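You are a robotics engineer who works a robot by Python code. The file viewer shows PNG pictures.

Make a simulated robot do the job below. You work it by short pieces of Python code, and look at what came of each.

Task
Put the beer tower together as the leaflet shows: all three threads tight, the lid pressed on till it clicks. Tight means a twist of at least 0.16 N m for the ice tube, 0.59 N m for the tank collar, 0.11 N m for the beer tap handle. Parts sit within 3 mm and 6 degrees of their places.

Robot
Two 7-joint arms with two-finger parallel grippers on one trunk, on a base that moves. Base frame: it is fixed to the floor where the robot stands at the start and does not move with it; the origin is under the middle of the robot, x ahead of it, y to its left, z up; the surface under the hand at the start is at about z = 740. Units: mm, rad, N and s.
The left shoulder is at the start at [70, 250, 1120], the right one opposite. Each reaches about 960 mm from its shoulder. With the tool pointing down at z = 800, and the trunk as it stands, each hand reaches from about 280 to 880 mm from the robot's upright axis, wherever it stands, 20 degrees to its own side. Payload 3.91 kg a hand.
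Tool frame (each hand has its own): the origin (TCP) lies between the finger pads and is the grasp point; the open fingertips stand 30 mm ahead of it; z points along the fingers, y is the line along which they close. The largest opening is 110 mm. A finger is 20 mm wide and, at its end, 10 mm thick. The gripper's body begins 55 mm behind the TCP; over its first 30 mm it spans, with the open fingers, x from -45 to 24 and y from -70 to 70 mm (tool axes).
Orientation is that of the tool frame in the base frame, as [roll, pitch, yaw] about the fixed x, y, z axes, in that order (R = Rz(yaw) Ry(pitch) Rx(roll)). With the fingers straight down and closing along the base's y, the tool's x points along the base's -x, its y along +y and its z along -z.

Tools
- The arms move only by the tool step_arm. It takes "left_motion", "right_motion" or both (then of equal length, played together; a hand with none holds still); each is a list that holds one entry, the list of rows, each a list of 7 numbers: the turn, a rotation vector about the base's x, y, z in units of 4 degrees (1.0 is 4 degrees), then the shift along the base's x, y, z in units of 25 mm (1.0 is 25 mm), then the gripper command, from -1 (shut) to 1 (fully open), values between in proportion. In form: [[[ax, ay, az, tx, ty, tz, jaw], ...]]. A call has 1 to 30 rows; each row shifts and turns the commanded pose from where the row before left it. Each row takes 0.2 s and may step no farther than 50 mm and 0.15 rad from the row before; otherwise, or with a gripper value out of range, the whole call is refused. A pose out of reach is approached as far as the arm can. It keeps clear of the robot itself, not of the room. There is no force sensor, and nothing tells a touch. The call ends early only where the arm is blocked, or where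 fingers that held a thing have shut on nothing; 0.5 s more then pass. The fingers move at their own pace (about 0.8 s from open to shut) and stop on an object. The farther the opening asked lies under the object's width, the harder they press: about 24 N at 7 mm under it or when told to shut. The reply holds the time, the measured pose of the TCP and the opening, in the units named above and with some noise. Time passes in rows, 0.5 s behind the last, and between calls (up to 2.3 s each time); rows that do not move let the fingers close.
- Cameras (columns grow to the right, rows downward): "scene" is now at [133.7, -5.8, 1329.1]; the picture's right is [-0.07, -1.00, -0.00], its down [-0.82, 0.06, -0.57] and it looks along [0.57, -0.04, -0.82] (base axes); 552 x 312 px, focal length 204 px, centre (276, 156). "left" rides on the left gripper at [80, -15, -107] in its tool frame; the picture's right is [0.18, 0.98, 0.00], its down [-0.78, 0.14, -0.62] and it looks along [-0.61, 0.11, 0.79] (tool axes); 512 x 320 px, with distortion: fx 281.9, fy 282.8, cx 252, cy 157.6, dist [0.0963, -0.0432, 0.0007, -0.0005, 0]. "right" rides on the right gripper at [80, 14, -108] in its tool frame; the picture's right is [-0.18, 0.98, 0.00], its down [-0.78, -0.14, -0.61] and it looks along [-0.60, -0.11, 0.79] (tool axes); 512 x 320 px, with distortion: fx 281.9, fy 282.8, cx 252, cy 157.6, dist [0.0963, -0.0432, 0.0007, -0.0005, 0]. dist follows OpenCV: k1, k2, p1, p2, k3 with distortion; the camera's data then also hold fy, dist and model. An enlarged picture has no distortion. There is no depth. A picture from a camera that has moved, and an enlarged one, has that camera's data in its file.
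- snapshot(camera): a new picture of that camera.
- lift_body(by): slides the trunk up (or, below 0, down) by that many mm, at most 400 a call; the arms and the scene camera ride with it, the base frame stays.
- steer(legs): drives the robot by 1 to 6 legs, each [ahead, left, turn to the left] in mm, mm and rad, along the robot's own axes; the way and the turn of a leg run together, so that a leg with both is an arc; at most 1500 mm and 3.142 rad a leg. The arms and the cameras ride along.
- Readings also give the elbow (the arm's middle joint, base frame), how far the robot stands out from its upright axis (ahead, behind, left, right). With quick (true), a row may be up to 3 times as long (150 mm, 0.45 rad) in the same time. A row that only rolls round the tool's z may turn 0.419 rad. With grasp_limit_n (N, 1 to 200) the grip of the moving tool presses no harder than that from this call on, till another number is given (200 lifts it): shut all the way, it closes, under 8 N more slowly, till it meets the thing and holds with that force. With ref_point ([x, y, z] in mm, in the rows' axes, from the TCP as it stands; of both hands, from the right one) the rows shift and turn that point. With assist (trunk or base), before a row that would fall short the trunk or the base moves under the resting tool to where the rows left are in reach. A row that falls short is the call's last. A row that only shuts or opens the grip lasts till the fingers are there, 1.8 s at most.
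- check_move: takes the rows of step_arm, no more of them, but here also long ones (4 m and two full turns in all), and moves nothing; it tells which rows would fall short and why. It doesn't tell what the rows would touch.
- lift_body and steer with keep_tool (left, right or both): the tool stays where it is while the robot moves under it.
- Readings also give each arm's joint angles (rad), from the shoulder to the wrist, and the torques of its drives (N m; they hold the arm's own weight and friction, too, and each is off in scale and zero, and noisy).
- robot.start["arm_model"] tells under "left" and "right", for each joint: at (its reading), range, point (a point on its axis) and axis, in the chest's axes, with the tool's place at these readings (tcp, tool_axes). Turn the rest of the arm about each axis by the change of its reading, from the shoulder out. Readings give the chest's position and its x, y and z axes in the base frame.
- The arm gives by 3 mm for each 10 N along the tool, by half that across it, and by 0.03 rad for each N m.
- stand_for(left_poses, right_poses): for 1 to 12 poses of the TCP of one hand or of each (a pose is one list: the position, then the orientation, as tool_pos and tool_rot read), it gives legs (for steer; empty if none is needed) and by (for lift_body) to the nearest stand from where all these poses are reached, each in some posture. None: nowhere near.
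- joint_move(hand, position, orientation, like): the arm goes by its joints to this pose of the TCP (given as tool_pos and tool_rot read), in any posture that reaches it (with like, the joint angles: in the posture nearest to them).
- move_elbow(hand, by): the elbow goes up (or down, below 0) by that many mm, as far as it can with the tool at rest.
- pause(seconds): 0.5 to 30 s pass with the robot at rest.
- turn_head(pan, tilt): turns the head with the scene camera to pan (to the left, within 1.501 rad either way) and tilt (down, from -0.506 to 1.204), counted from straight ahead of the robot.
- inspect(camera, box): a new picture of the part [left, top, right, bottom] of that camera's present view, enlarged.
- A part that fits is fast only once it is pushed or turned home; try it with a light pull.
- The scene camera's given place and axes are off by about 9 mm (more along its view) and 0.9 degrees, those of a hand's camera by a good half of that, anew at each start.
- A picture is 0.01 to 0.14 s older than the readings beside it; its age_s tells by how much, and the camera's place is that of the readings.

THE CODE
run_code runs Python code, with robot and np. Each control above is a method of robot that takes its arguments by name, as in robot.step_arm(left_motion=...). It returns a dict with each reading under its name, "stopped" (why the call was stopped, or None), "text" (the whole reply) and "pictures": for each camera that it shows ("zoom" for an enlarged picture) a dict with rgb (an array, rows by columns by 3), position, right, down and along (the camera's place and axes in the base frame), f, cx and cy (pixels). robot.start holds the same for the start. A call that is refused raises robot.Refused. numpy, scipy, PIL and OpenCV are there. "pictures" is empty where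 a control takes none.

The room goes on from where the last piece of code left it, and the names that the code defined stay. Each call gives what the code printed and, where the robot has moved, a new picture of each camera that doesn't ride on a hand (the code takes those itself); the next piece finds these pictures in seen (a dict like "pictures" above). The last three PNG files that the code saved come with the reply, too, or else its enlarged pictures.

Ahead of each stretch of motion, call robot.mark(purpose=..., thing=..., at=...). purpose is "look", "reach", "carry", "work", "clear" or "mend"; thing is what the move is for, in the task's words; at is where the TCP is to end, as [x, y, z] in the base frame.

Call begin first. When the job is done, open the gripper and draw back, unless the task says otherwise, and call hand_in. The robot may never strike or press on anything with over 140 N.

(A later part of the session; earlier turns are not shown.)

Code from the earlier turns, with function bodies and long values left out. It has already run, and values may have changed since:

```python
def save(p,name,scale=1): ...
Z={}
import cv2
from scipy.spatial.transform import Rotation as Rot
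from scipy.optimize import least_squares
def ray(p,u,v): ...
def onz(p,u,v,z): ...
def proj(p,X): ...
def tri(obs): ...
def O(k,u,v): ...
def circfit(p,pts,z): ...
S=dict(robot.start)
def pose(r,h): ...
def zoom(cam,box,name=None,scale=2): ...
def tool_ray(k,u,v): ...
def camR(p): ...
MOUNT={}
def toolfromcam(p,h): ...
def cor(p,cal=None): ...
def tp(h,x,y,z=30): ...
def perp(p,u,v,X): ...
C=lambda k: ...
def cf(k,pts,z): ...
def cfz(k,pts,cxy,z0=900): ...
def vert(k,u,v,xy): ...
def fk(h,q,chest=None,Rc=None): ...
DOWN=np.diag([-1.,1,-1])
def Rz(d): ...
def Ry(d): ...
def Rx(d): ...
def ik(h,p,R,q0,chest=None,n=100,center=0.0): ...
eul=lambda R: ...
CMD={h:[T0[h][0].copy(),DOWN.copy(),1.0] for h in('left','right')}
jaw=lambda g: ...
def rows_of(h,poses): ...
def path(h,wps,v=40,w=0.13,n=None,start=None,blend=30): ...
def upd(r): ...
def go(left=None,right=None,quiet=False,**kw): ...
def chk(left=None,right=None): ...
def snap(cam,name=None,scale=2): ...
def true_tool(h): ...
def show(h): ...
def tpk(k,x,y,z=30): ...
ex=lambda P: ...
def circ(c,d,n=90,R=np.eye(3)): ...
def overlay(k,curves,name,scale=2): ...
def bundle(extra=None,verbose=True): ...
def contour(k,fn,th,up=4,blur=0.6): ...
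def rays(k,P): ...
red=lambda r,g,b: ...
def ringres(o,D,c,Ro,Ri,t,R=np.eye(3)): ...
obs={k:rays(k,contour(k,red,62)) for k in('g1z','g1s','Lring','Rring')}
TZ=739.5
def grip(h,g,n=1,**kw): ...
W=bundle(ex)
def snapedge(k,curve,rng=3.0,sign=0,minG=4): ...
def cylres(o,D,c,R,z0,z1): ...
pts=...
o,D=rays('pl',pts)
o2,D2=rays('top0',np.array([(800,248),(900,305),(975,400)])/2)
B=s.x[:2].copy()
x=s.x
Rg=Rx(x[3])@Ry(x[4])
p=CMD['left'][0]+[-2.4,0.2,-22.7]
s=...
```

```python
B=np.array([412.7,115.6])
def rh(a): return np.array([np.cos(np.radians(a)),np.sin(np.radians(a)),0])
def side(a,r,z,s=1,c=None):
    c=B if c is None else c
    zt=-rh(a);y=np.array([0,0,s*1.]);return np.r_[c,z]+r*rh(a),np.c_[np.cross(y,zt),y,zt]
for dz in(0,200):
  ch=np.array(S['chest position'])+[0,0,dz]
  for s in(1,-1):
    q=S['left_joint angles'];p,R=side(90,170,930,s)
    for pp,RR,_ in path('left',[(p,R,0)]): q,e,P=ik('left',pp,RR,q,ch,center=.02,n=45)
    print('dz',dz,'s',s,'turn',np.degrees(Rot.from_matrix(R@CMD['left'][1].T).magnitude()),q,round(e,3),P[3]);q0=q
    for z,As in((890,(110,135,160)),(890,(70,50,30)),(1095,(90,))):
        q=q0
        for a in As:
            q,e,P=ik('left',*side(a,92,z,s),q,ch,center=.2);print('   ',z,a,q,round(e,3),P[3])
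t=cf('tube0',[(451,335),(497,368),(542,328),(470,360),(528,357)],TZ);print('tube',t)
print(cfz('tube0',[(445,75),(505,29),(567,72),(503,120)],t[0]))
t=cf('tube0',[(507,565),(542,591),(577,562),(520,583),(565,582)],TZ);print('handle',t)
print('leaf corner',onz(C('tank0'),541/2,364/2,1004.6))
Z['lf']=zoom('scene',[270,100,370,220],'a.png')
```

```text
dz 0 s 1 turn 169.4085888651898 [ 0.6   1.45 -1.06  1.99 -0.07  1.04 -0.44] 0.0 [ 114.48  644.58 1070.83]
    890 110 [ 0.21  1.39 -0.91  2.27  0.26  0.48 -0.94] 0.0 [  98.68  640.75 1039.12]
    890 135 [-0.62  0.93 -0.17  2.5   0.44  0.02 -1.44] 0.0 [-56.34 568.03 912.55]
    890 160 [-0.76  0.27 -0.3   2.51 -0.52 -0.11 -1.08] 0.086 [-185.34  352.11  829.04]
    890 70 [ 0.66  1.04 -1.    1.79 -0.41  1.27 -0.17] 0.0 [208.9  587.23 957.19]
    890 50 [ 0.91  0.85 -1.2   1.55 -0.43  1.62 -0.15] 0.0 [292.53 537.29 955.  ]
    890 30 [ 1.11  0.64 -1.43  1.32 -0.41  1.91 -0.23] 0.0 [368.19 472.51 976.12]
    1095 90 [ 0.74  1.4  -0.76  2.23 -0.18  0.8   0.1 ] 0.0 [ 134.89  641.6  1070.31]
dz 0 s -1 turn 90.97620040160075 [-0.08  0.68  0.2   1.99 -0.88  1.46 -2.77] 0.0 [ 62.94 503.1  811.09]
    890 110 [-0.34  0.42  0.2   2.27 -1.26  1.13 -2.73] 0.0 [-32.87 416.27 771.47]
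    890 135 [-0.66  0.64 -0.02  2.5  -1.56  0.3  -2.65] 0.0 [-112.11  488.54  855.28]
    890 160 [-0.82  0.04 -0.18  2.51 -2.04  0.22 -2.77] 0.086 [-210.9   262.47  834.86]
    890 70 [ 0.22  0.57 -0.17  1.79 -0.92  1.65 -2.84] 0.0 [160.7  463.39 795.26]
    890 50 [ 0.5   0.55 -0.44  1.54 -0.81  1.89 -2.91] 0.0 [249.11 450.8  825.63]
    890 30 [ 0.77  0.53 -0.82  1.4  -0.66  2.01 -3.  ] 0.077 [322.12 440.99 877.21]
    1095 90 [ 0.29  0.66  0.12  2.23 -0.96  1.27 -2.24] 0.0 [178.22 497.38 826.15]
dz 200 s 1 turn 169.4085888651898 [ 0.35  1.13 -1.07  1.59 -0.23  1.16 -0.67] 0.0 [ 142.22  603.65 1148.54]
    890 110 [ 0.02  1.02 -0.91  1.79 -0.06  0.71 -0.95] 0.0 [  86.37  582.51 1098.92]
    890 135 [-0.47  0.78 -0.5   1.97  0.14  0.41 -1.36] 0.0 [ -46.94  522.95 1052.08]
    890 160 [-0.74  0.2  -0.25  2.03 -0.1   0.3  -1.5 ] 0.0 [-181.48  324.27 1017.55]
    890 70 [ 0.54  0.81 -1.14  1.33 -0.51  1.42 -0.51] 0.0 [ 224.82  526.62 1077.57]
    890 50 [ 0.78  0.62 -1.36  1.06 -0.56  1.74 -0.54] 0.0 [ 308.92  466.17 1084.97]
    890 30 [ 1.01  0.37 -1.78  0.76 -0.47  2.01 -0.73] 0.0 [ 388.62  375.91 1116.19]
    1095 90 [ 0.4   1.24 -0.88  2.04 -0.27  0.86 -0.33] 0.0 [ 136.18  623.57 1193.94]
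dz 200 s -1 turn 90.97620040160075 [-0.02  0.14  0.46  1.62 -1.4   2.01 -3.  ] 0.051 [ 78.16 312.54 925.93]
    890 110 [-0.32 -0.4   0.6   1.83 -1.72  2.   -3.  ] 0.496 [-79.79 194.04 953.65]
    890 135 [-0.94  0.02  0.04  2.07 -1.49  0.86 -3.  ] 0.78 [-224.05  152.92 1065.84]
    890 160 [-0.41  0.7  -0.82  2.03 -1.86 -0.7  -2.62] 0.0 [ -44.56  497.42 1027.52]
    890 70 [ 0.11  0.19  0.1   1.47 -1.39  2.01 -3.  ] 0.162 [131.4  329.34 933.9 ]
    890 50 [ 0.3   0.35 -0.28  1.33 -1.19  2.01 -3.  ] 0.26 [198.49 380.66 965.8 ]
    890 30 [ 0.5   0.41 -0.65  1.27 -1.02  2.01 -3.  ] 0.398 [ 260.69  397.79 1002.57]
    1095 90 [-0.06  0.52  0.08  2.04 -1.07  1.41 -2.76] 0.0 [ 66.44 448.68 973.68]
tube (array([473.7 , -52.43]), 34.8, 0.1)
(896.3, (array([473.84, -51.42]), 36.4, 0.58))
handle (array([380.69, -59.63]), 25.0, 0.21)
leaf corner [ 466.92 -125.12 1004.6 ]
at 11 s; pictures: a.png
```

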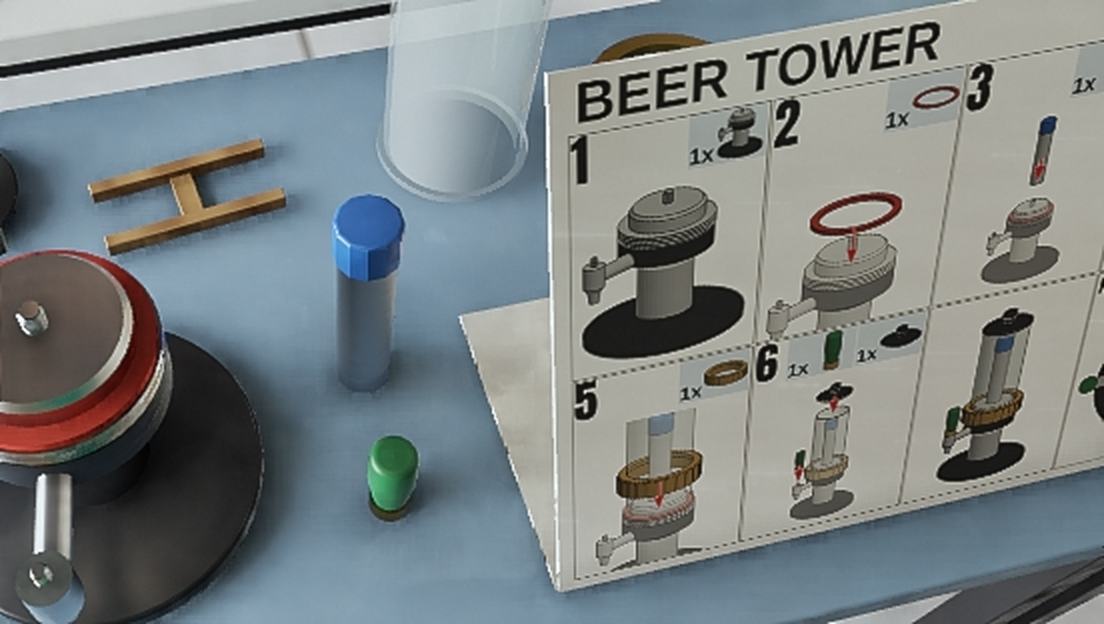

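```python
def boxpts(lo,hi,st=10):
    ax=[np.linspace(l,h,max(2,int((h-l)/st)+1)) for l,h in zip(lo,hi)];G=np.stack(np.meshgrid(*ax,indexing='ij'),-1).reshape(-1,3)
    return G[((G==np.array(lo,float))|(G==np.array(hi,float))).any(1)]
def handpts(h,gap):
    g=gap/2;a=np.linspace(0,2*np.pi,20,endpoint=False)
    cam=MOUNT[h][0]+boxpts([-22,-22,-34],[22,22,4])@MOUNT[h][1].T
    return {'finger':np.r_[boxpts([-10,g,0],[10,g+10,30],5),boxpts([-10,-g-10,0],[10,-g,30],5),boxpts([-10,g,-55],[10,g+15,2],5),boxpts([-10,-g-15,-55],[10,-g,2],5)],
    'body':np.r_[boxpts([-45,-70,-85],[24,70,-55]),boxpts([-47,-73,-115],[28,73,-85])],'cam':cam,'wrist':np.concatenate([np.c_[45*np.cos(a),45*np.sin(a),0*a+z] for z in range(-235,-110,15)])}
def dcyl(P,c,R,z0,z1):
    a=np.linalg.norm(P[:,:2]-np.array(c),axis=1)-R;b=np.maximum(z0-P[:,2],P[:,2]-z1);return np.where((a>0)&(b>0),np.hypot(a,b),np.maximum(a,b))
def dquad(P,o,u,v):
    u=np.array(u,float);v=np.array(v,float);Q=P-o;s=np.clip(Q@u/(u@u),0,1);t=np.clip(Q@v/(v@v),0,1);return np.linalg.norm(Q-s[:,None]*u-t[:,None]*v,axis=1)-3
def dseg(P,a,b,R):
    a=np.array(a,float);u=np.array(b)-a;s=np.clip((P-a)@u/(u@u),0,1);return np.linalg.norm(P-a-s[:,None]*u,axis=1)-R
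LB=onz(C('lf'),558/2,591/2,TZ);LT=np.array([467,-125,1005.]);print('leaf bottom',LB)
print('other leaflet',tri([(C('SfR'),922/2,116/2),(C('Rf1'),150/2,221/2)]),tri([(C('SfR'),922/2,116/2),(C('Rleaf'),238/2,610/2)]))
TAP=np.array([298.,110.])
OBS={'table':lambda P:np.where((P[:,0]>230)&(P[:,1]<360),P[:,2]-TZ,999),'leaflet':lambda P:dquad(P,LT,W['lf2']-LT,LB-LT),'plate':lambda P:dcyl(P,B,99,TZ,755),'head':lambda P:dcyl(P,B,59,853,922),
'tank0':lambda P:dcyl(P,[661,-135],52,TZ,940),'tube0':lambda P:dcyl(P,[474,-52],20,TZ,897),'handle0':lambda P:dcyl(P,[380.7,-59.6],14,TZ,808),'lid0':lambda P:dcyl(P,[628,235.5],55,TZ,783),
'tap':lambda P:np.minimum(np.minimum(dcyl(P,TAP,13,850,881),dcyl(P,TAP,7,822,892)),dseg(P,[*TAP,865],[*B,865],8))}
def clear(h,poses,q=None,chest=None,skip=(),lim=40,center=.02):
    best={};q=S[h+'_joint angles'] if q is None else q;emax=0
    for i,(p,R,j) in enumerate(poses):
        q,e,Pj=ik(h,np.array(p),R,q,chest,center=center,n=45);emax=max(e,emax)
        parts={k:(v@R.T+p,0) for k,v in handpts(h,(j+1)*55).items()};parts['fore']=(np.linspace(Pj[3],Pj[5],20),48);parts['upper']=(np.linspace(Pj[1],Pj[3],20),65)
        for a,(P,r0) in parts.items():
            for b,f in OBS.items():
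                if b in skip or (a,b) in skip:continue
                d=f(P).min()-r0
                if d<best.get((a,b),(lim,))[0]:best[(a,b)]=(round(float(d),1),i)
    print(h,len(poses),'rows; ik err',round(emax,3),'q',q,'elbow',Pj[3],best);return q
ch=np.array(S['chest position'])+[0,0,150]
q0=np.array(S['right_joint angles'])
for yaw,z in((-90,1100),(-90,1150)):
  for sd in([1.9,.3,-2.1,2,-1.5,1.2,0],[1.7,.5,-1.7,2,-1.5,1.3,0]):
    q1,e,P=ik('right',np.array([474,-52,z]),Rz(yaw)@DOWN,sd,ch);print(q1,e,P[3])
    for f in np.linspace(0,1,7):
        t,R,P,A=fk('right',q0+f*(q1-q0),ch);print('   ',t,R[:,2],P[3])
```

```text
leaf bottom [ 319.38 -149.88  739.5 ]
other leaflet (array([ 467.81, -359.29, 1202.78]), [22.34, 22.34]) (array([ 467.89, -359.4 , 1202.77]), [22.37, 22.37])
[ 1.98  0.42 -1.98  2.   -1.31  1.22 -0.12] 6.917431029174505e-08 [ 413.61 -396.42 1412.71]
    [ 476.37 -319.44 1344.84] [ 0. -0. -1.] [ 175.   -535.09 1531.79]
    [ 448.02 -450.9  1308.11] [ 0.12  0.21 -0.97] [  78.93 -611.62 1443.27]
    [ 450.16 -466.21 1217.96] [ 0.16  0.45 -0.88] [  68.7  -647.91 1317.21]
    [ 488.91 -366.36 1150.25] [ 0.07  0.63 -0.77] [ 147.03 -639.5  1220.49]
    [ 508.65 -210.58 1132.41] [-0.09  0.63 -0.77] [ 271.64 -588.76 1204.54]
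    [ 486.38  -84.14 1123.47] [-0.16  0.4  -0.9 ] [ 378.3  -503.91 1279.68]
    [ 474.  -52. 1100.] [ 0.  0. -1.] [ 413.61 -396.42 1412.71]
[ 1.76  0.48 -1.73  2.   -1.45  1.44 -0.07] 6.280027490852325e-05 [ 426.95 -416.6  1336.79]
    [ 476.37 -319.44 1344.84] [ 0. -0. -1.] [ 175.   -535.09 1531.79]
    [ 446.81 -450.57 1308.66] [ 0.09  0.17 -0.98] [  84.98 -609.6  1446.98]
    [ 441.27 -477.95 1219.24] [ 0.11  0.38 -0.92] [  69.01 -646.82 1325.88]
    [ 473.75 -399.15 1142.43] [ 0.04  0.53 -0.84] [ 133.23 -642.36 1223.17]
    [ 502.25 -258.25 1114.13] [-0.09  0.54 -0.83] [ 248.06 -597.58 1185.15]
    [ 494.14 -123.1  1111.11] [-0.15  0.35 -0.92] [ 362.36 -519.01 1228.99]
    [ 473.99  -52.   1100.01] [-0.  0. -1.] [ 426.95 -416.6  1336.79]
[ 2.05  0.44 -1.93  1.98 -1.21  1.28 -0.16] 6.917306908664038e-07 [ 399.92 -401.72 1437.67]
    [ 476.37 -319.44 1344.84] [ 0. -0. -1.] [ 175.   -535.09 1531.79]
    [ 445.28 -448.18 1316.81] [ 0.12  0.22 -0.97] [  76.7  -611.11 1444.44]
    [ 446.84 -464.25 1236.46] [ 0.16  0.47 -0.87] [  66.58 -647.66 1319.33]
    [ 486.46 -368.73 1178.82] [ 0.07  0.65 -0.76] [ 146.5  -640.26 1225.84]
    [ 507.91 -217.21 1169.87] [-0.09  0.65 -0.76] [ 271.33 -591.06 1216.34]
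    [ 487.3   -90.5  1168.11] [-0.16  0.41 -0.9 ] [ 373.87 -507.84 1299.3 ]
    [ 474.  -52. 1150.] [ 0.  0. -1.] [ 399.92 -401.72 1437.67]
[ 1.83  0.48 -1.67  1.98 -1.35  1.5  -0.09] 1.1859021340083426e-08 [ 420.63 -418.04 1362.43]
    [ 476.37 -319.44 1344.84] [ 0. -0. -1.] [ 175.   -535.09 1531.79]
    [ 444.33 -447.77 1317.  ] [ 0.1   0.18 -0.98] [  82.88 -609.4  1447.58]
    [ 438.7  -475.03 1236.84] [ 0.12  0.4  -0.91] [  67.43 -646.69 1326.77]
    [ 472.58 -399.16 1170.  ] [ 0.05  0.56 -0.83] [ 134.16 -642.61 1226.61]
    [ 502.66 -261.73 1151.11] [-0.09  0.57 -0.82] [ 250.86 -598.37 1194.72]
    [ 495.34 -127.18 1155.73] [-0.15  0.37 -0.92] [ 363.27 -520.25 1247.08]
    [ 474.  -52. 1150.] [ 0.  0. -1.] [ 420.63 -418.04 1362.43]
at 11 s; pictures: none, as the robot has not moved
```

```python
robot.mark(purpose='clear',thing='gasket',at=[401,164,1089])
r=robot.lift_body(by=150);upd(r);print(r['stopped'],S['chest position'])
for h in CMD: CMD[h][0]=CMD[h][0]+[0,0,150];show(h)
robot.mark(purpose='reach',thing='ice tube',at=[474,-52,890])
Rt=Rz(-90)@DOWN
r=robot.joint_move(hand='right',position=[474,-50,1110],orientation=eul(Rt),like=[1.98,.42,-1.98,2,-1.31,1.22,-.12]);upd(r);print(r['text'])
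CMD['right'][0]=np.array([474,-50,1110.]);CMD['right'][1]=Rt;show('right')
Z['t1']=snap('right','a.png')
```

```text
None [5.0, -0.0, 1270.2]
left t 13.4 cmd [ 400.81  164.19 1089.3 ] err [ 1.59 -0.19  1.6 ] [ 0.13  0.09 -0.01] | by cam [ 0.62  0.66 -0.15] [ 0.03  0.13 -0.09] gap 23.6 
   q [ 1.67  0.83 -1.64  2.34 -1.52  1.52 -1.38] tau [22.02, -1.37, 5.5, 0.19, 0.15, -0.19, 0.06] elbow [351.8, 534.0, 1297.3]
right t 13.4 cmd [ 481.5  -319.88 1342.5 ] err [-0.5   0.08  0.  ] [ 0.09  0.11 -0.02] | by cam [0.99 0.8  0.15] [0.16 0.08 0.15] gap 110.0 
   q [-0.33  2.32  0.66  1.87 -0.84  1.54 -2.48] tau [14.31, 11.17, 8.2, -6.26, 0.24, -0.08, -0.13] elbow [175.3, -539.9, 1529.0]
Traceback (most recent call last):
  File "code28", line 6, in <module>
    r=robot.joint_move(hand='right',position=[474,-50,1110],orientation=eul(Rt),like=[1.98,.42,-1.98,2,-1.31,1.22,-.12]);upd(r);print(r['text'])
Refused: it found no way there; nothing moved
at 13 s; pictures: scene
```

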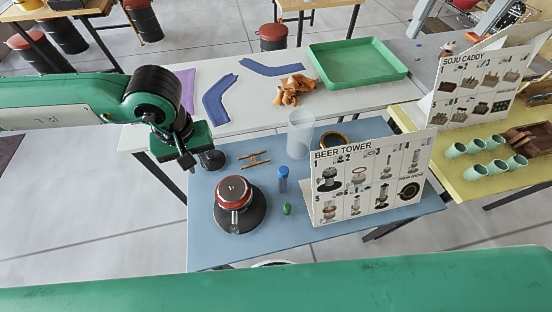

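```python
p,R=side(90,175,945)
pl=path('left',[(p,R,jaw(50))],v=30,w=.14)
# keep high while turning, sink late
n=len(pl);f=np.array([(x[0][1]-CMD['left'][0][1])/(p[1]-CMD['left'][0][1]) for x in pl])
clear('left',pl)
print(chk(left=pl)['text'])
```

```text
left 23 rows; ik err 0.0 q [ 0.43  1.26 -1.1   1.75 -0.16  1.12 -0.62] elbow [ 137.47  625.33 1146.54] {}
every row is in reach
at 13 s; pictures: scene
```

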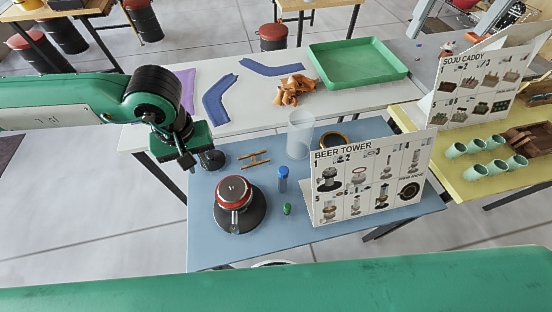

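```python
robot.mark(purpose='clear',thing='gasket',at=[float(v) for v in p])
r=go(left=pl)
Z['s1']=snap('left','a.png')
robot.mark(purpose='reach',thing='ice tube',at=[474,-52,890])
for pos,like in(([474,-50,1110],[1.98,.42,-1.98,2,-1.31,1.22,-.12]),([474,-60,1170],[1.83,.48,-1.67,1.98,-1.35,1.5,-.09]),([480,-140,1210],[1.85,.68,-1.6,1.98,-1.35,1.55,-.3]),([480,-220,1260],[1.9,.88,-1.55,1.98,-1.3,1.55,-.5])):
    try:
        r=robot.joint_move(hand='right',position=pos,orientation=eul(Rt),like=like);upd(r);print(r['stopped'])
        CMD['right'][0]=np.array(pos,float);CMD['right'][1]=Rt;show('right');break
    except robot.Refused as e: print(pos,e)
Z['t1']=snap('right','b.png')
```

```text
left t 18.5 cmd [412.7 290.6 945. ] err [0.4 1.  1. ] [0.13 0.29 0.06] | by cam [ 1.27  2.29 -0.21] [0.17 0.21 0.12] gap 48.6 
   q [ 1.    1.29 -1.79  1.76  0.07  1.11 -0.81] tau [14.75, 8.31, 4.44, 2.9, 0.71, 0.47, 0.03] elbow [179.4, 627.3, 1195.7]
[474, -50, 1110] it found no way there; nothing moved
[474, -60, 1170] it found no way there; nothing moved
None
right t 24.7 cmd [ 480. -140. 1210.] err [ 0.6  0.1 -0.1] [ 0.17  0.03 -0.16] | by cam [0.25 0.07 0.95] [ 0.04  0.02 -0.01] gap 110.0 
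   q [ 1.9   0.71 -1.59  2.03 -1.26  1.63 -0.24] tau [20.58, -1.73, 9.74, -3.09, 0.18, -0.15, -0.03] elbow [370.3, -497.5, 1373.2]
at 25 s; pictures: scene, a.png, b.png
```

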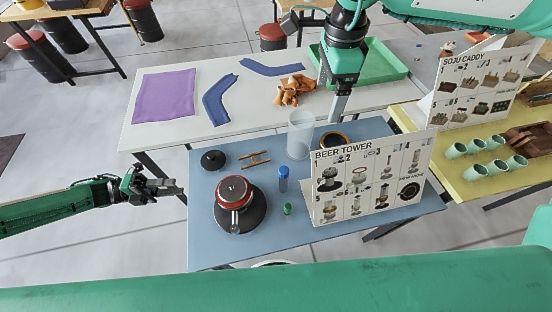

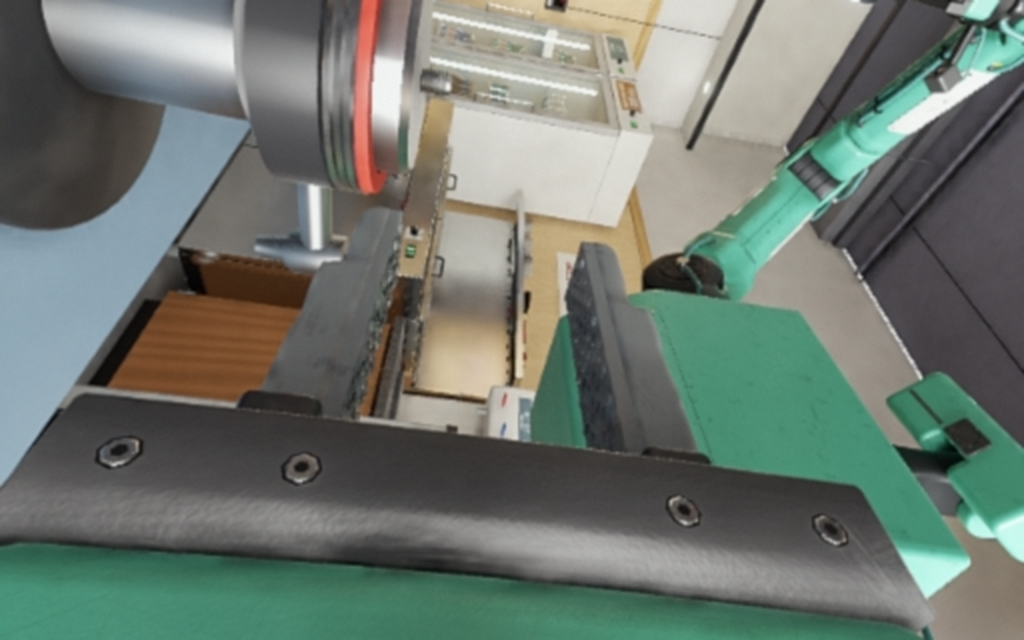

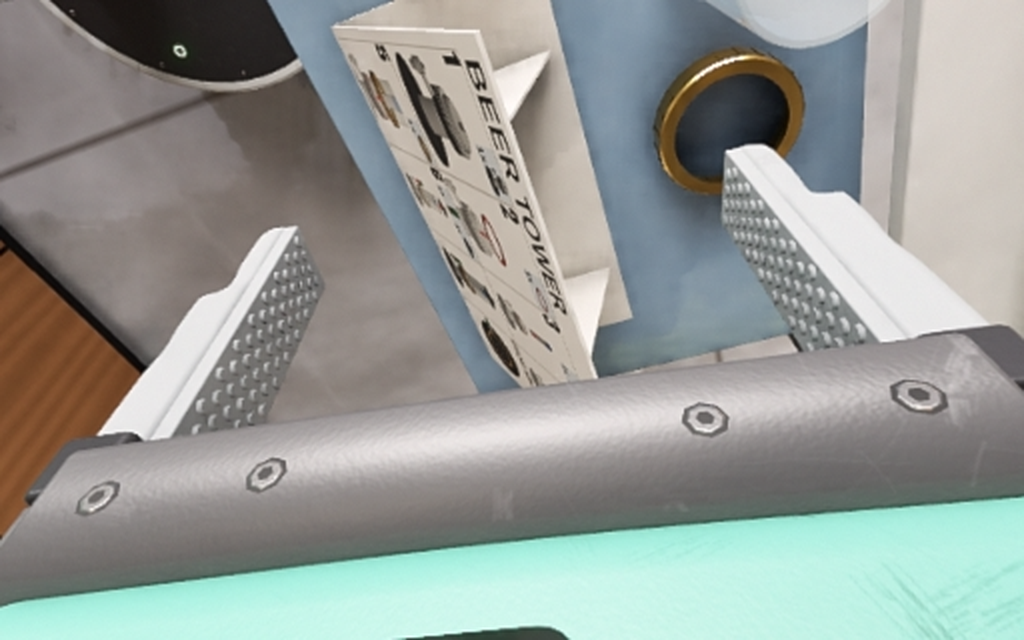

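```python
Z['s1z']=zoom('left',[90,0,270,112],'a.png');Z['s1t']=zoom('left',[100,70,220,145],'b.png');Z['t1c']=zoom('right',[300,10,440,98],'c.png')
```

```text
at 25 s; pictures: a.png, b.png, c.png
```

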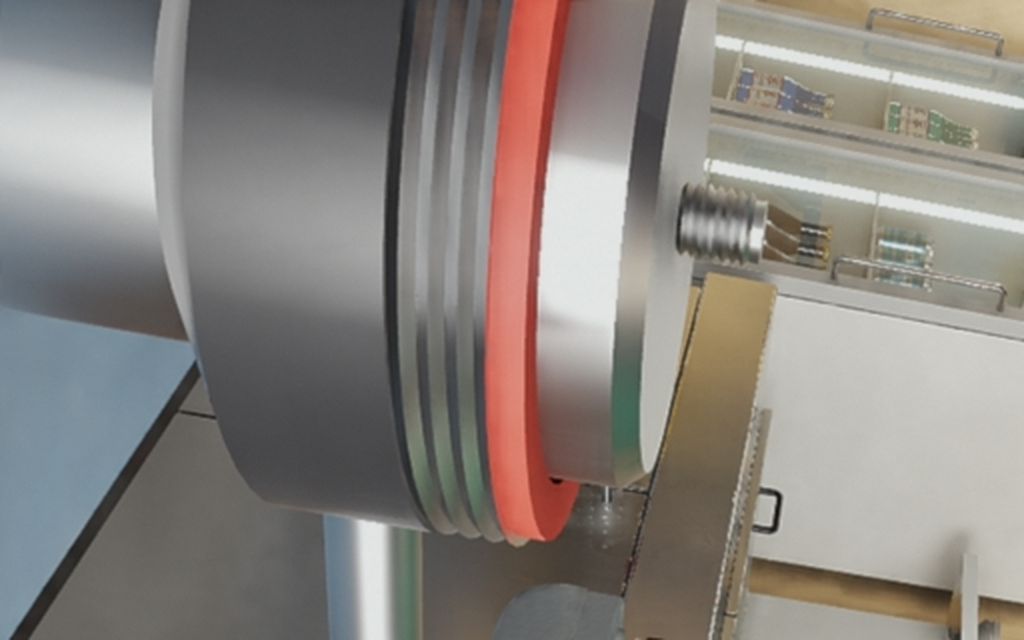

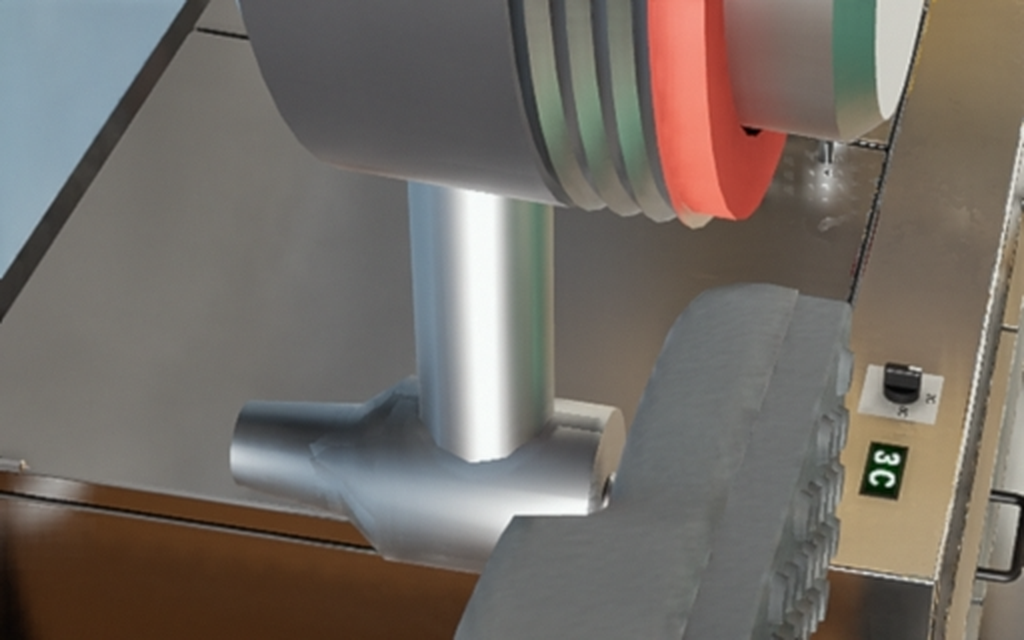

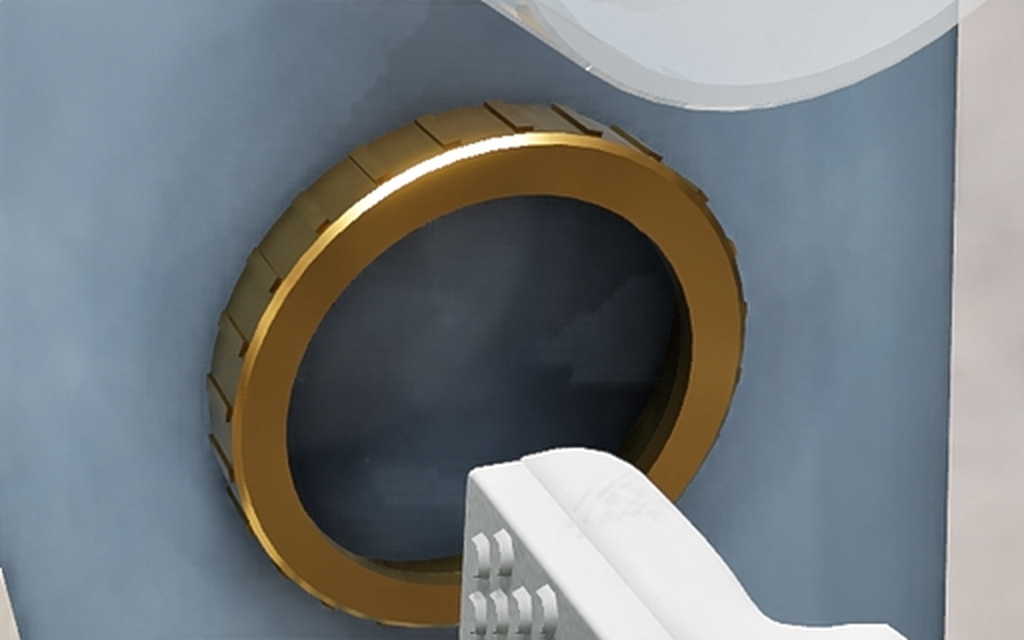

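```python
Z['s1s']=zoom('scene',[200,160,300,217],'a.png')
print('stud',tri([(C('s1z'),762/2,233/2),(C('g3z'),556/2,179/2),(C('g3s'),479/2,343/2),(C('g4'),403/2,409/2)]))
def oncyl(k,u,v,c,R,far=False):
    o,d=ray(C(k),u/2,v/2);w=o[:2]-np.array(c);a=d[:2]@d[:2];b=w@d[:2];q=b*b-a*(w@w-R*R);return o+d*(-b+(1 if far else -1)*np.sqrt(max(q,0)))/a
def sil(k,u,v,c):
    X=vert(k,u,v,c);return round(float(np.linalg.norm(X[:2]-c)),2),round(float(X[2]),2)
for n,u,v in[('column',130,331),('band',300,507),('band2',400,525),('thread',465,537),('gasket',535,541),('boss',600,485),('stud a',725,186),('stud b',720,260)]:print(n,sil('s1z',u,v,B))
for n,u,v,R in[('band bot',184,200,58.5),('band top',385,200,58.5),('cr1',416,200,59),('cr2',443,200,59),('cr3',470,200,59),('gasket bot',492,200,56),('gasket top',527,200,56),('boss ch',622,200,45.5),('boss top',655,200,42)]:print(n,oncyl('s1z',u,v,B,R))
print('tap top',tri([(C('s1t'),608/2,468/2),(C('pl'),433/2,432/2)]))
def fitcircle(obsl,x0):
    R_=[rays(k,np.array(p)/2) for k,p in obsl]
    s=least_squares(lambda x:np.concatenate([cylres(o,D,x[:2],x[3],x[2],x[2]) for o,D in R_]),x0,loss='soft_l1',f_scale=.3);return s.x,round(float(np.abs(s.fun).mean()),2)
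print('collar in',fitcircle([('Rcol',[(181,385),(330,247),(482,365),(330,526)]),('t1c',[(287,430),(530,195),(692,335),(420,572),(350,278),(650,235),(320,530)])],[668,-301,767,52]))
print('collar out',fitcircle([('Rcol',[(139,380),(330,202),(525,360),(330,555)]),('t1c',[(232,440),(540,131),(745,325),(420,628),(320,232),(690,183),(280,575)])],[668,-301,767,66]))
```

```text
stud (array([413.96, 115.36, 921.15]), [0.66, 0.62, 0.35, 0.24])
column (32.4, 819.87)
band (56.18, 850.91)
band2 (56.31, 867.7)
thread (56.44, 878.74)
gasket (55.09, 890.5)
boss (43.8, 900.01)
stud a (8.0, 914.28)
stud b (3.59, 915.02)
band bot [421.55 173.43 847.7 ]
band top [426.28 172.5  873.9 ]
cr1 [427.15 172.8  878.06]
cr2 [427.78 172.64 881.58]
cr3 [428.4  172.47 885.1 ]
gasket bot [428.03 169.46 887.39]
gasket top [428.85 169.22 892.02]
boss ch [428.1  158.42 903.31]
boss top [427.91 154.75 907.52]
tap top (array([304.08, 110.63, 870.83]), [2.52, 2.52])
collar in (array([ 671.82, -302.04,  765.03,   52.47]), 0.41)
collar out (array([ 670.88, -301.96,  765.07,   66.82]), 0.33)
at 25 s; pictures: a.png
```

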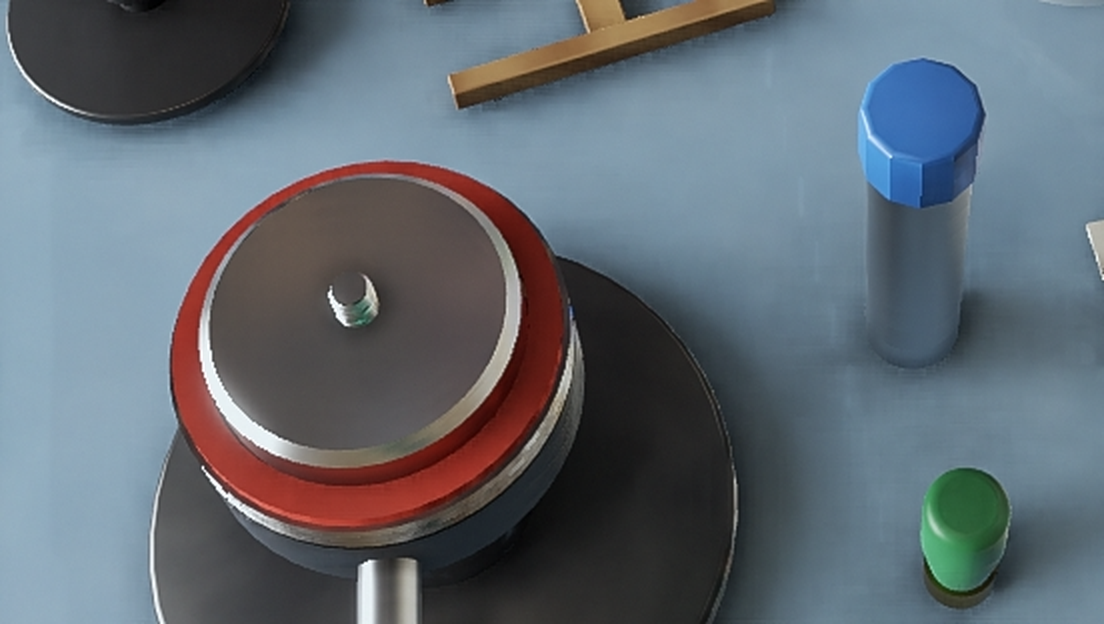

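```python
cc=tri([(C('s1s'),922/2,108/2),(C('tube0'),505/2,75/2)]);print(cc)
c0=onz(C('s1s'),922/2,108/2,896);v=onz(C('s1s'),920/2,160/2,896);print(c0,np.degrees(np.arctan2(*(v-c0)[1::-1])))
pr=path('right',[([475,-50,1100],Rz(-95)@DOWN,jaw(70)),([474,-51,945],None,None)],v=42)
clear('right',pr)
robot.mark(purpose='reach',thing='ice tube',at=[474,-52,890])
r=go(right=pr)
Z['t2']=snap('right','a.png');Z['t2z']=zoom('right',[170,50,350,162],'b.png')
```

```text
(array([474.21, -51.36, 895.19]), [0.2, 0.2])
[473.73 -51.5  896.  ] 172.73497013476054
right 9 rows; ik err 0.0 q [ 1.48  0.45 -1.84  1.94 -1.76  1.32  0.04] elbow [ 436.2  -406.62 1232.15] {('finger', 'tube0'): (23.4, 8), ('body', 'leaflet'): (26.8, 8)}
right t 26.9 cmd [474. -51. 945.] err [-0.9 -0.4  0.3] [0.02 0.21 0.2 ] | by cam [-0.51 -1.05  0.48] [-0.05  0.29  0.33] gap 70.1 
   q [ 1.53  0.45 -1.89  1.95 -1.74  1.27  0.05] tau [23.2, 0.33, 9.54, 1.08, 0.03, -0.24, -0.01] elbow [439.6, -404.9, 1245.5]
at 27 s; pictures: scene, a.png, b.png
```

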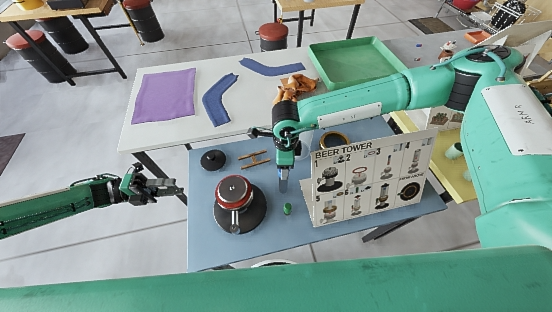

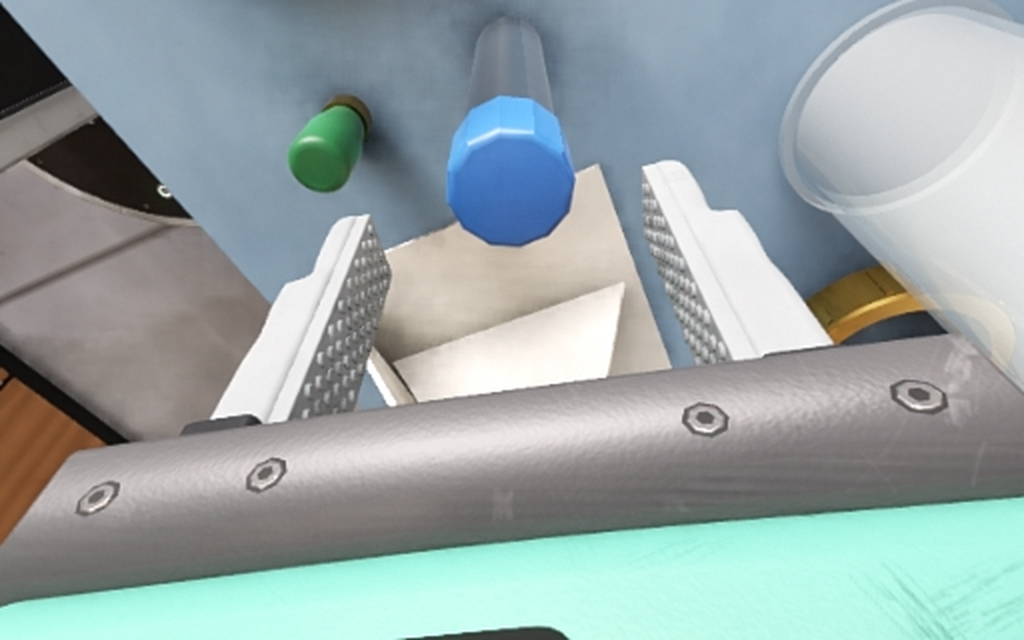

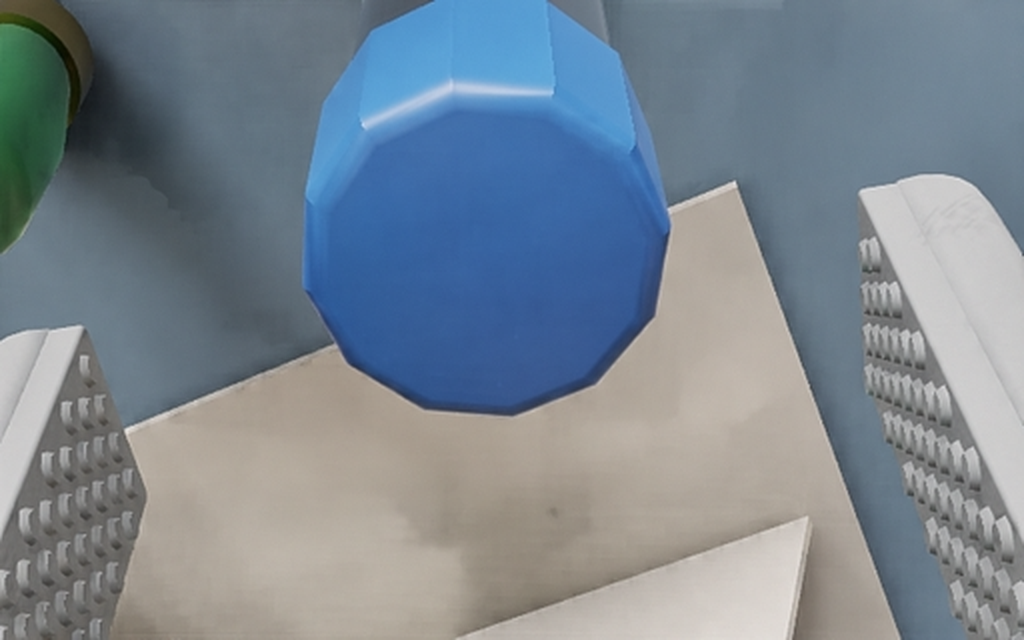

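```python
vs=[(451,84),(555,91),(636,149),(671,232),(657,313),(597,383),(513,416),(424,409),(346,360),(303,287),(306,200),(361,126)]
for z in(892,894,896):
    P=np.array([onz(C('t2z'),u/2,v/2,z) for u,v in vs]);c=P.mean(0);print(z,c,np.linalg.norm(P-c,axis=1).mean(),np.degrees(np.arctan2((P-c)[:,1],(P-c)[:,0]))%30)
uv=proj(C('t2z'),c)[0];print(tri([(C('t2z'),*uv),(C('s1s'),922/2,111/2)]))
print(cf('t2',[(476,45),(487,24),(508,16),(530,24),(541,45)],TZ))
```

```text
892 [473.44 -53.73 892.  ] 19.674242279055314 [25.23 24.12 23.45 24.12 26.47 25.13 24.58 24.43 22.94 24.07 25.02 25.58]
894 [473.68 -52.81 894.  ] 19.428553312276104 [25.23 24.12 23.45 24.12 26.47 25.13 24.58 24.43 22.94 24.07 25.02 25.58]
896 [473.92 -51.89 896.  ] 19.182864345496892 [25.23 24.12 23.45 24.12 26.47 25.13 24.58 24.43 22.94 24.07 25.02 25.58]
(array([473.59, -51.9 , 894.94]), [0.49, 0.49])
(array([473.58, -51.08]), 33.8, 0.16)
at 27 s; pictures: none, as the robot has not moved
```

```python
pr=path('right',[([474.3,-51.1,890],Rz(-80.4)@DOWN,jaw(52))],v=25)
clear('right',pr)
r=go(right=pr)
Z['t3']=zoom('right',[150,0,390,150],'a.png')
r=grip('right',0,grasp_limit_n=200)
Z['t4']=zoom('right',[150,0,390,150],'b.png')
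```

```text
right 5 rows; ik err 0.0 q [ 1.36  0.44 -1.84  1.88 -1.87  1.29 -0.24] elbow [ 431.   -402.66 1188.9 ] {('finger', 'tube0'): (5.6, 4), ('body', 'leaflet'): (21.6, 4), ('wrist', 'leaflet'): (26.4, 4)}
right t 28.6 cmd [474.3 -51.1 890. ] err [ 1.  -1.1  0.3] [ 0.05  0.04 -0.13] | by cam [ 1.03 -1.31  0.84] [ 0.05  0.2  -0.03] gap 51.0 
   q [ 1.46  0.42 -1.95  1.89 -1.82  1.2  -0.2 ] tau [22.39, 0.44, 9.77, 0.94, 0.17, -0.23, -0.12] elbow [437.1, -398.1, 1218.3]
right t 29.5 cmd [474.3 -51.1 890. ] err [ 0.8 -1.2  0.3] [-0.01  0.03 -0.13] | by cam [ 0.77 -1.54  0.74] [-0.02  0.12 -0.03] gap 37.9 
   q [ 1.46  0.42 -1.95  1.89 -1.82  1.2  -0.2 ] tau [23.11, 0.06, 9.44, 1.54, 0.01, -0.15, 0.0] elbow [437.1, -398.1, 1218.3]
at 30 s; pictures: scene, a.png, b.png
```

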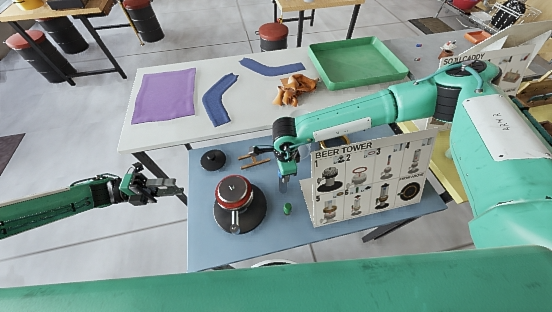

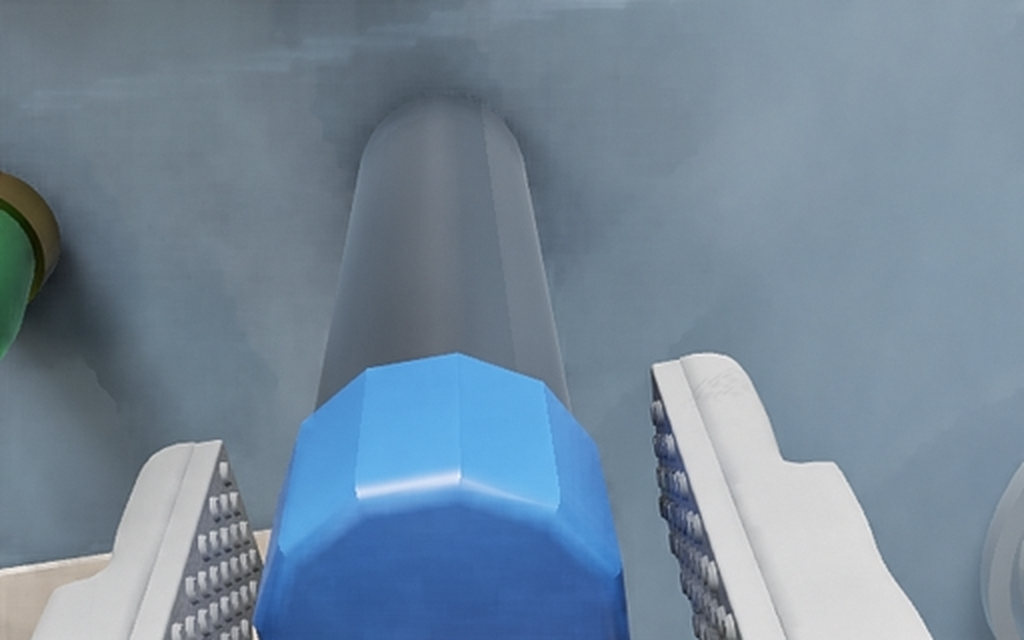

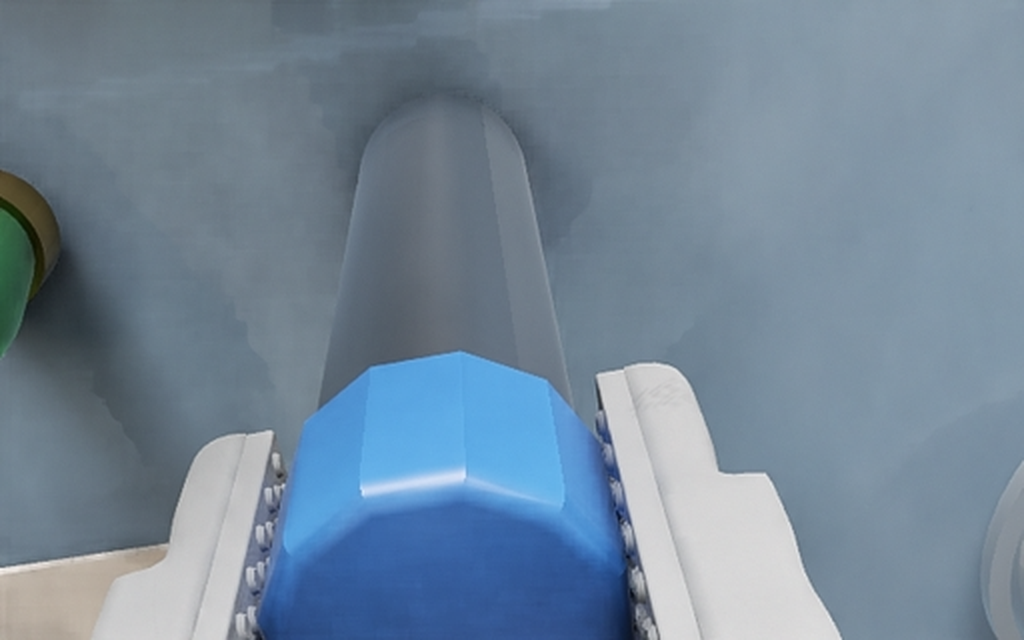

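```python
del OBS['tube0']
pr=path('right',[([474.3,-49,990],None,None),([462,-10,1095],Rz(-25)@DOWN,None),([418,105,1097],Rz(65)@DOWN,None),([414,115.5,1079],Rz(80)@DOWN,None)],v=40,w=.145)
clear('right',pr);print(chk(right=pr)['text'])
robot.mark(purpose='carry',thing='ice tube',at=[414,115.5,1064])
r=go(right=pr)
Z['t5']=zoom('right',[150,0,390,150],'a.png');Z['t5l']=zoom('left',[160,0,340,112],'b.png');Z['t5s']=zoom('scene',[150,115,310,205],'c.png')
```

```text
right 24 rows; ik err 0.0 q [ 1.72  0.05 -1.71  1.84 -1.46  1.41 -2.77] elbow [ 466.93 -246.51 1327.66] {('body', 'leaflet'): (22.0, 0), ('wrist', 'leaflet'): (30.3, 0)}
every row is in reach
right t 34.7 cmd [ 414.   115.5 1079. ] err [ 0.4  0.6 -0.8] [ 0.06  0.32 -0.1 ] | by cam [1.67 0.43 0.44] [ 0.09  0.17 -0.02] gap 37.9 
   q [ 1.66  0.05 -1.65  1.84 -1.5   1.47 -2.75] tau [23.38, 0.75, 11.18, -1.29, 0.2, -0.13, -0.1] elbow [469.7, -249.9, 1303.0]
at 35 s; pictures: scene, a.png, b.png, c.png
```

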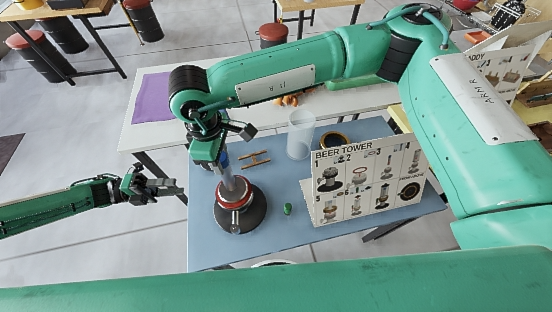

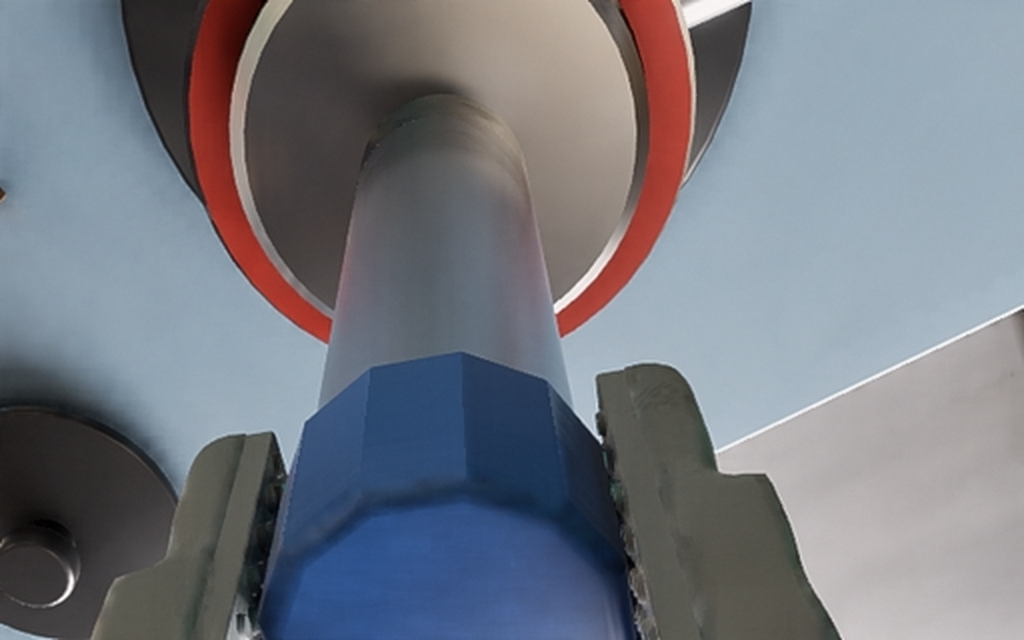

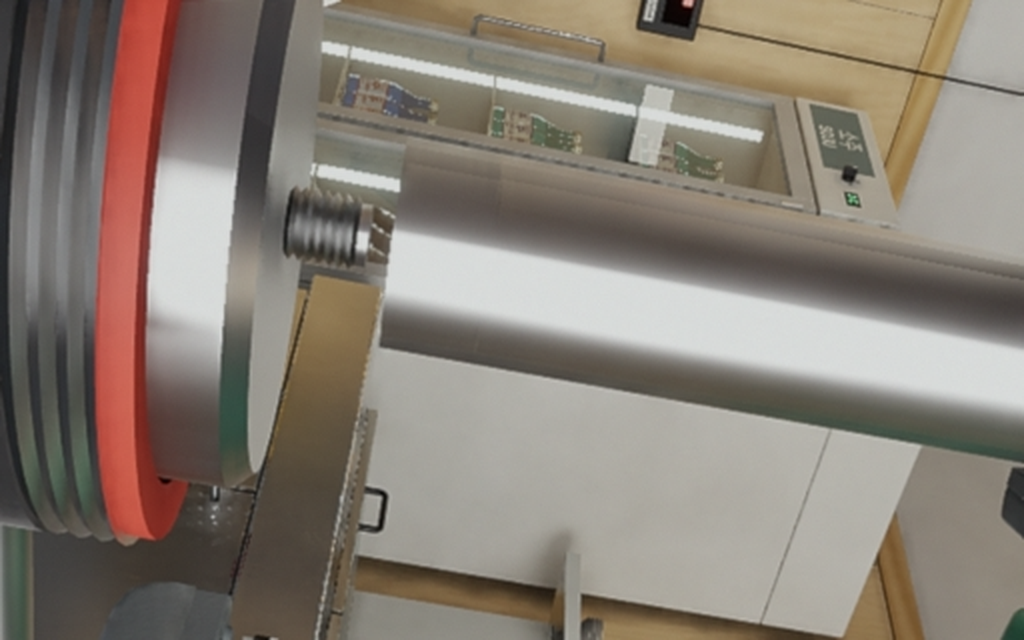

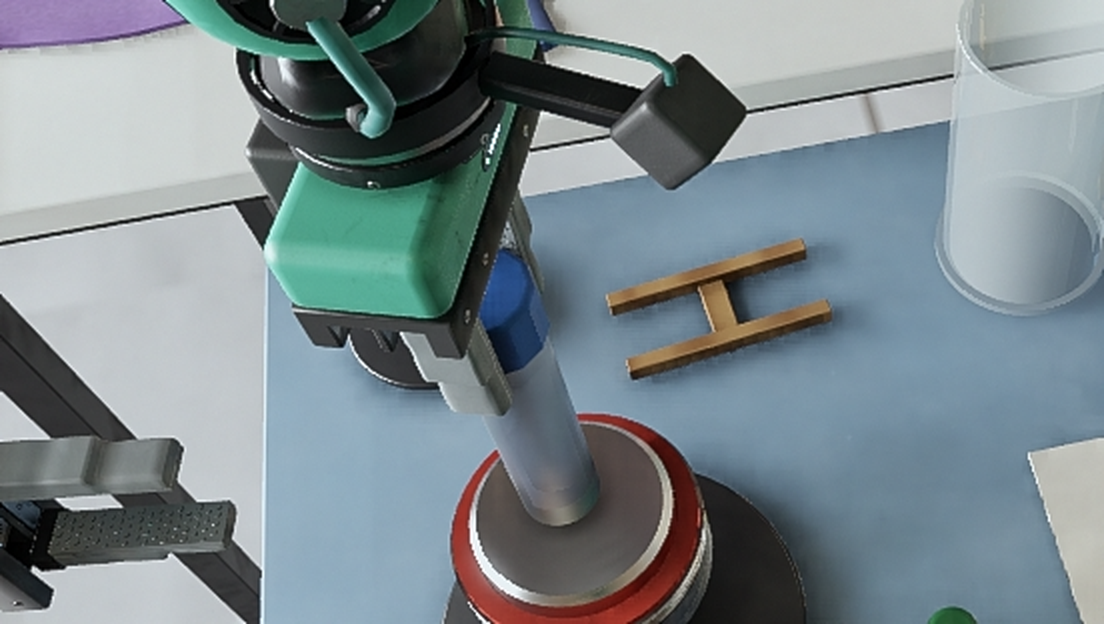

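```python
Z['t5s2']=zoom('scene',[188,162,280,214],'a.png')
def ony(k,u,v,y):
    o,d=ray(C(k),u/2,v/2);return o+d*(y-o[1])/d[1]
def mid(k,a,b,y):
    o,d1=ray(C(k),a[0]/2,a[1]/2);_,d2=ray(C(k),b[0]/2,b[1]/2);d=d1+d2;return o+d*(y-o[1])/d[1]
print('tube',mid('t5l',(405,144),(381,346),115.5),mid('t5l',(1000,253),(975,456),115.5),'stud',mid('t5l',(373,203),(365,263),115.5))
print('R tube',cf('t5',[(361,160),(378,124),(410,100),(445,94),(485,108),(515,138),(526,165)],927),'boss',cf('t5',[(245,130),(262,52),(290,5),(255,200),(300,275),(330,302),(556,298),(600,250),(630,180),(636,120),(620,50)],907.5))
```

```text
tube [413.77 115.5  925.88] [ 414.91  115.5  1032.66] stud [415.28 115.5  921.57]
R tube (array([415.48, 116.  ]), 34.7, 0.28) boss (array([415.19, 114.7 ]), 84.3, 0.28)
at 35 s; pictures: a.png
```

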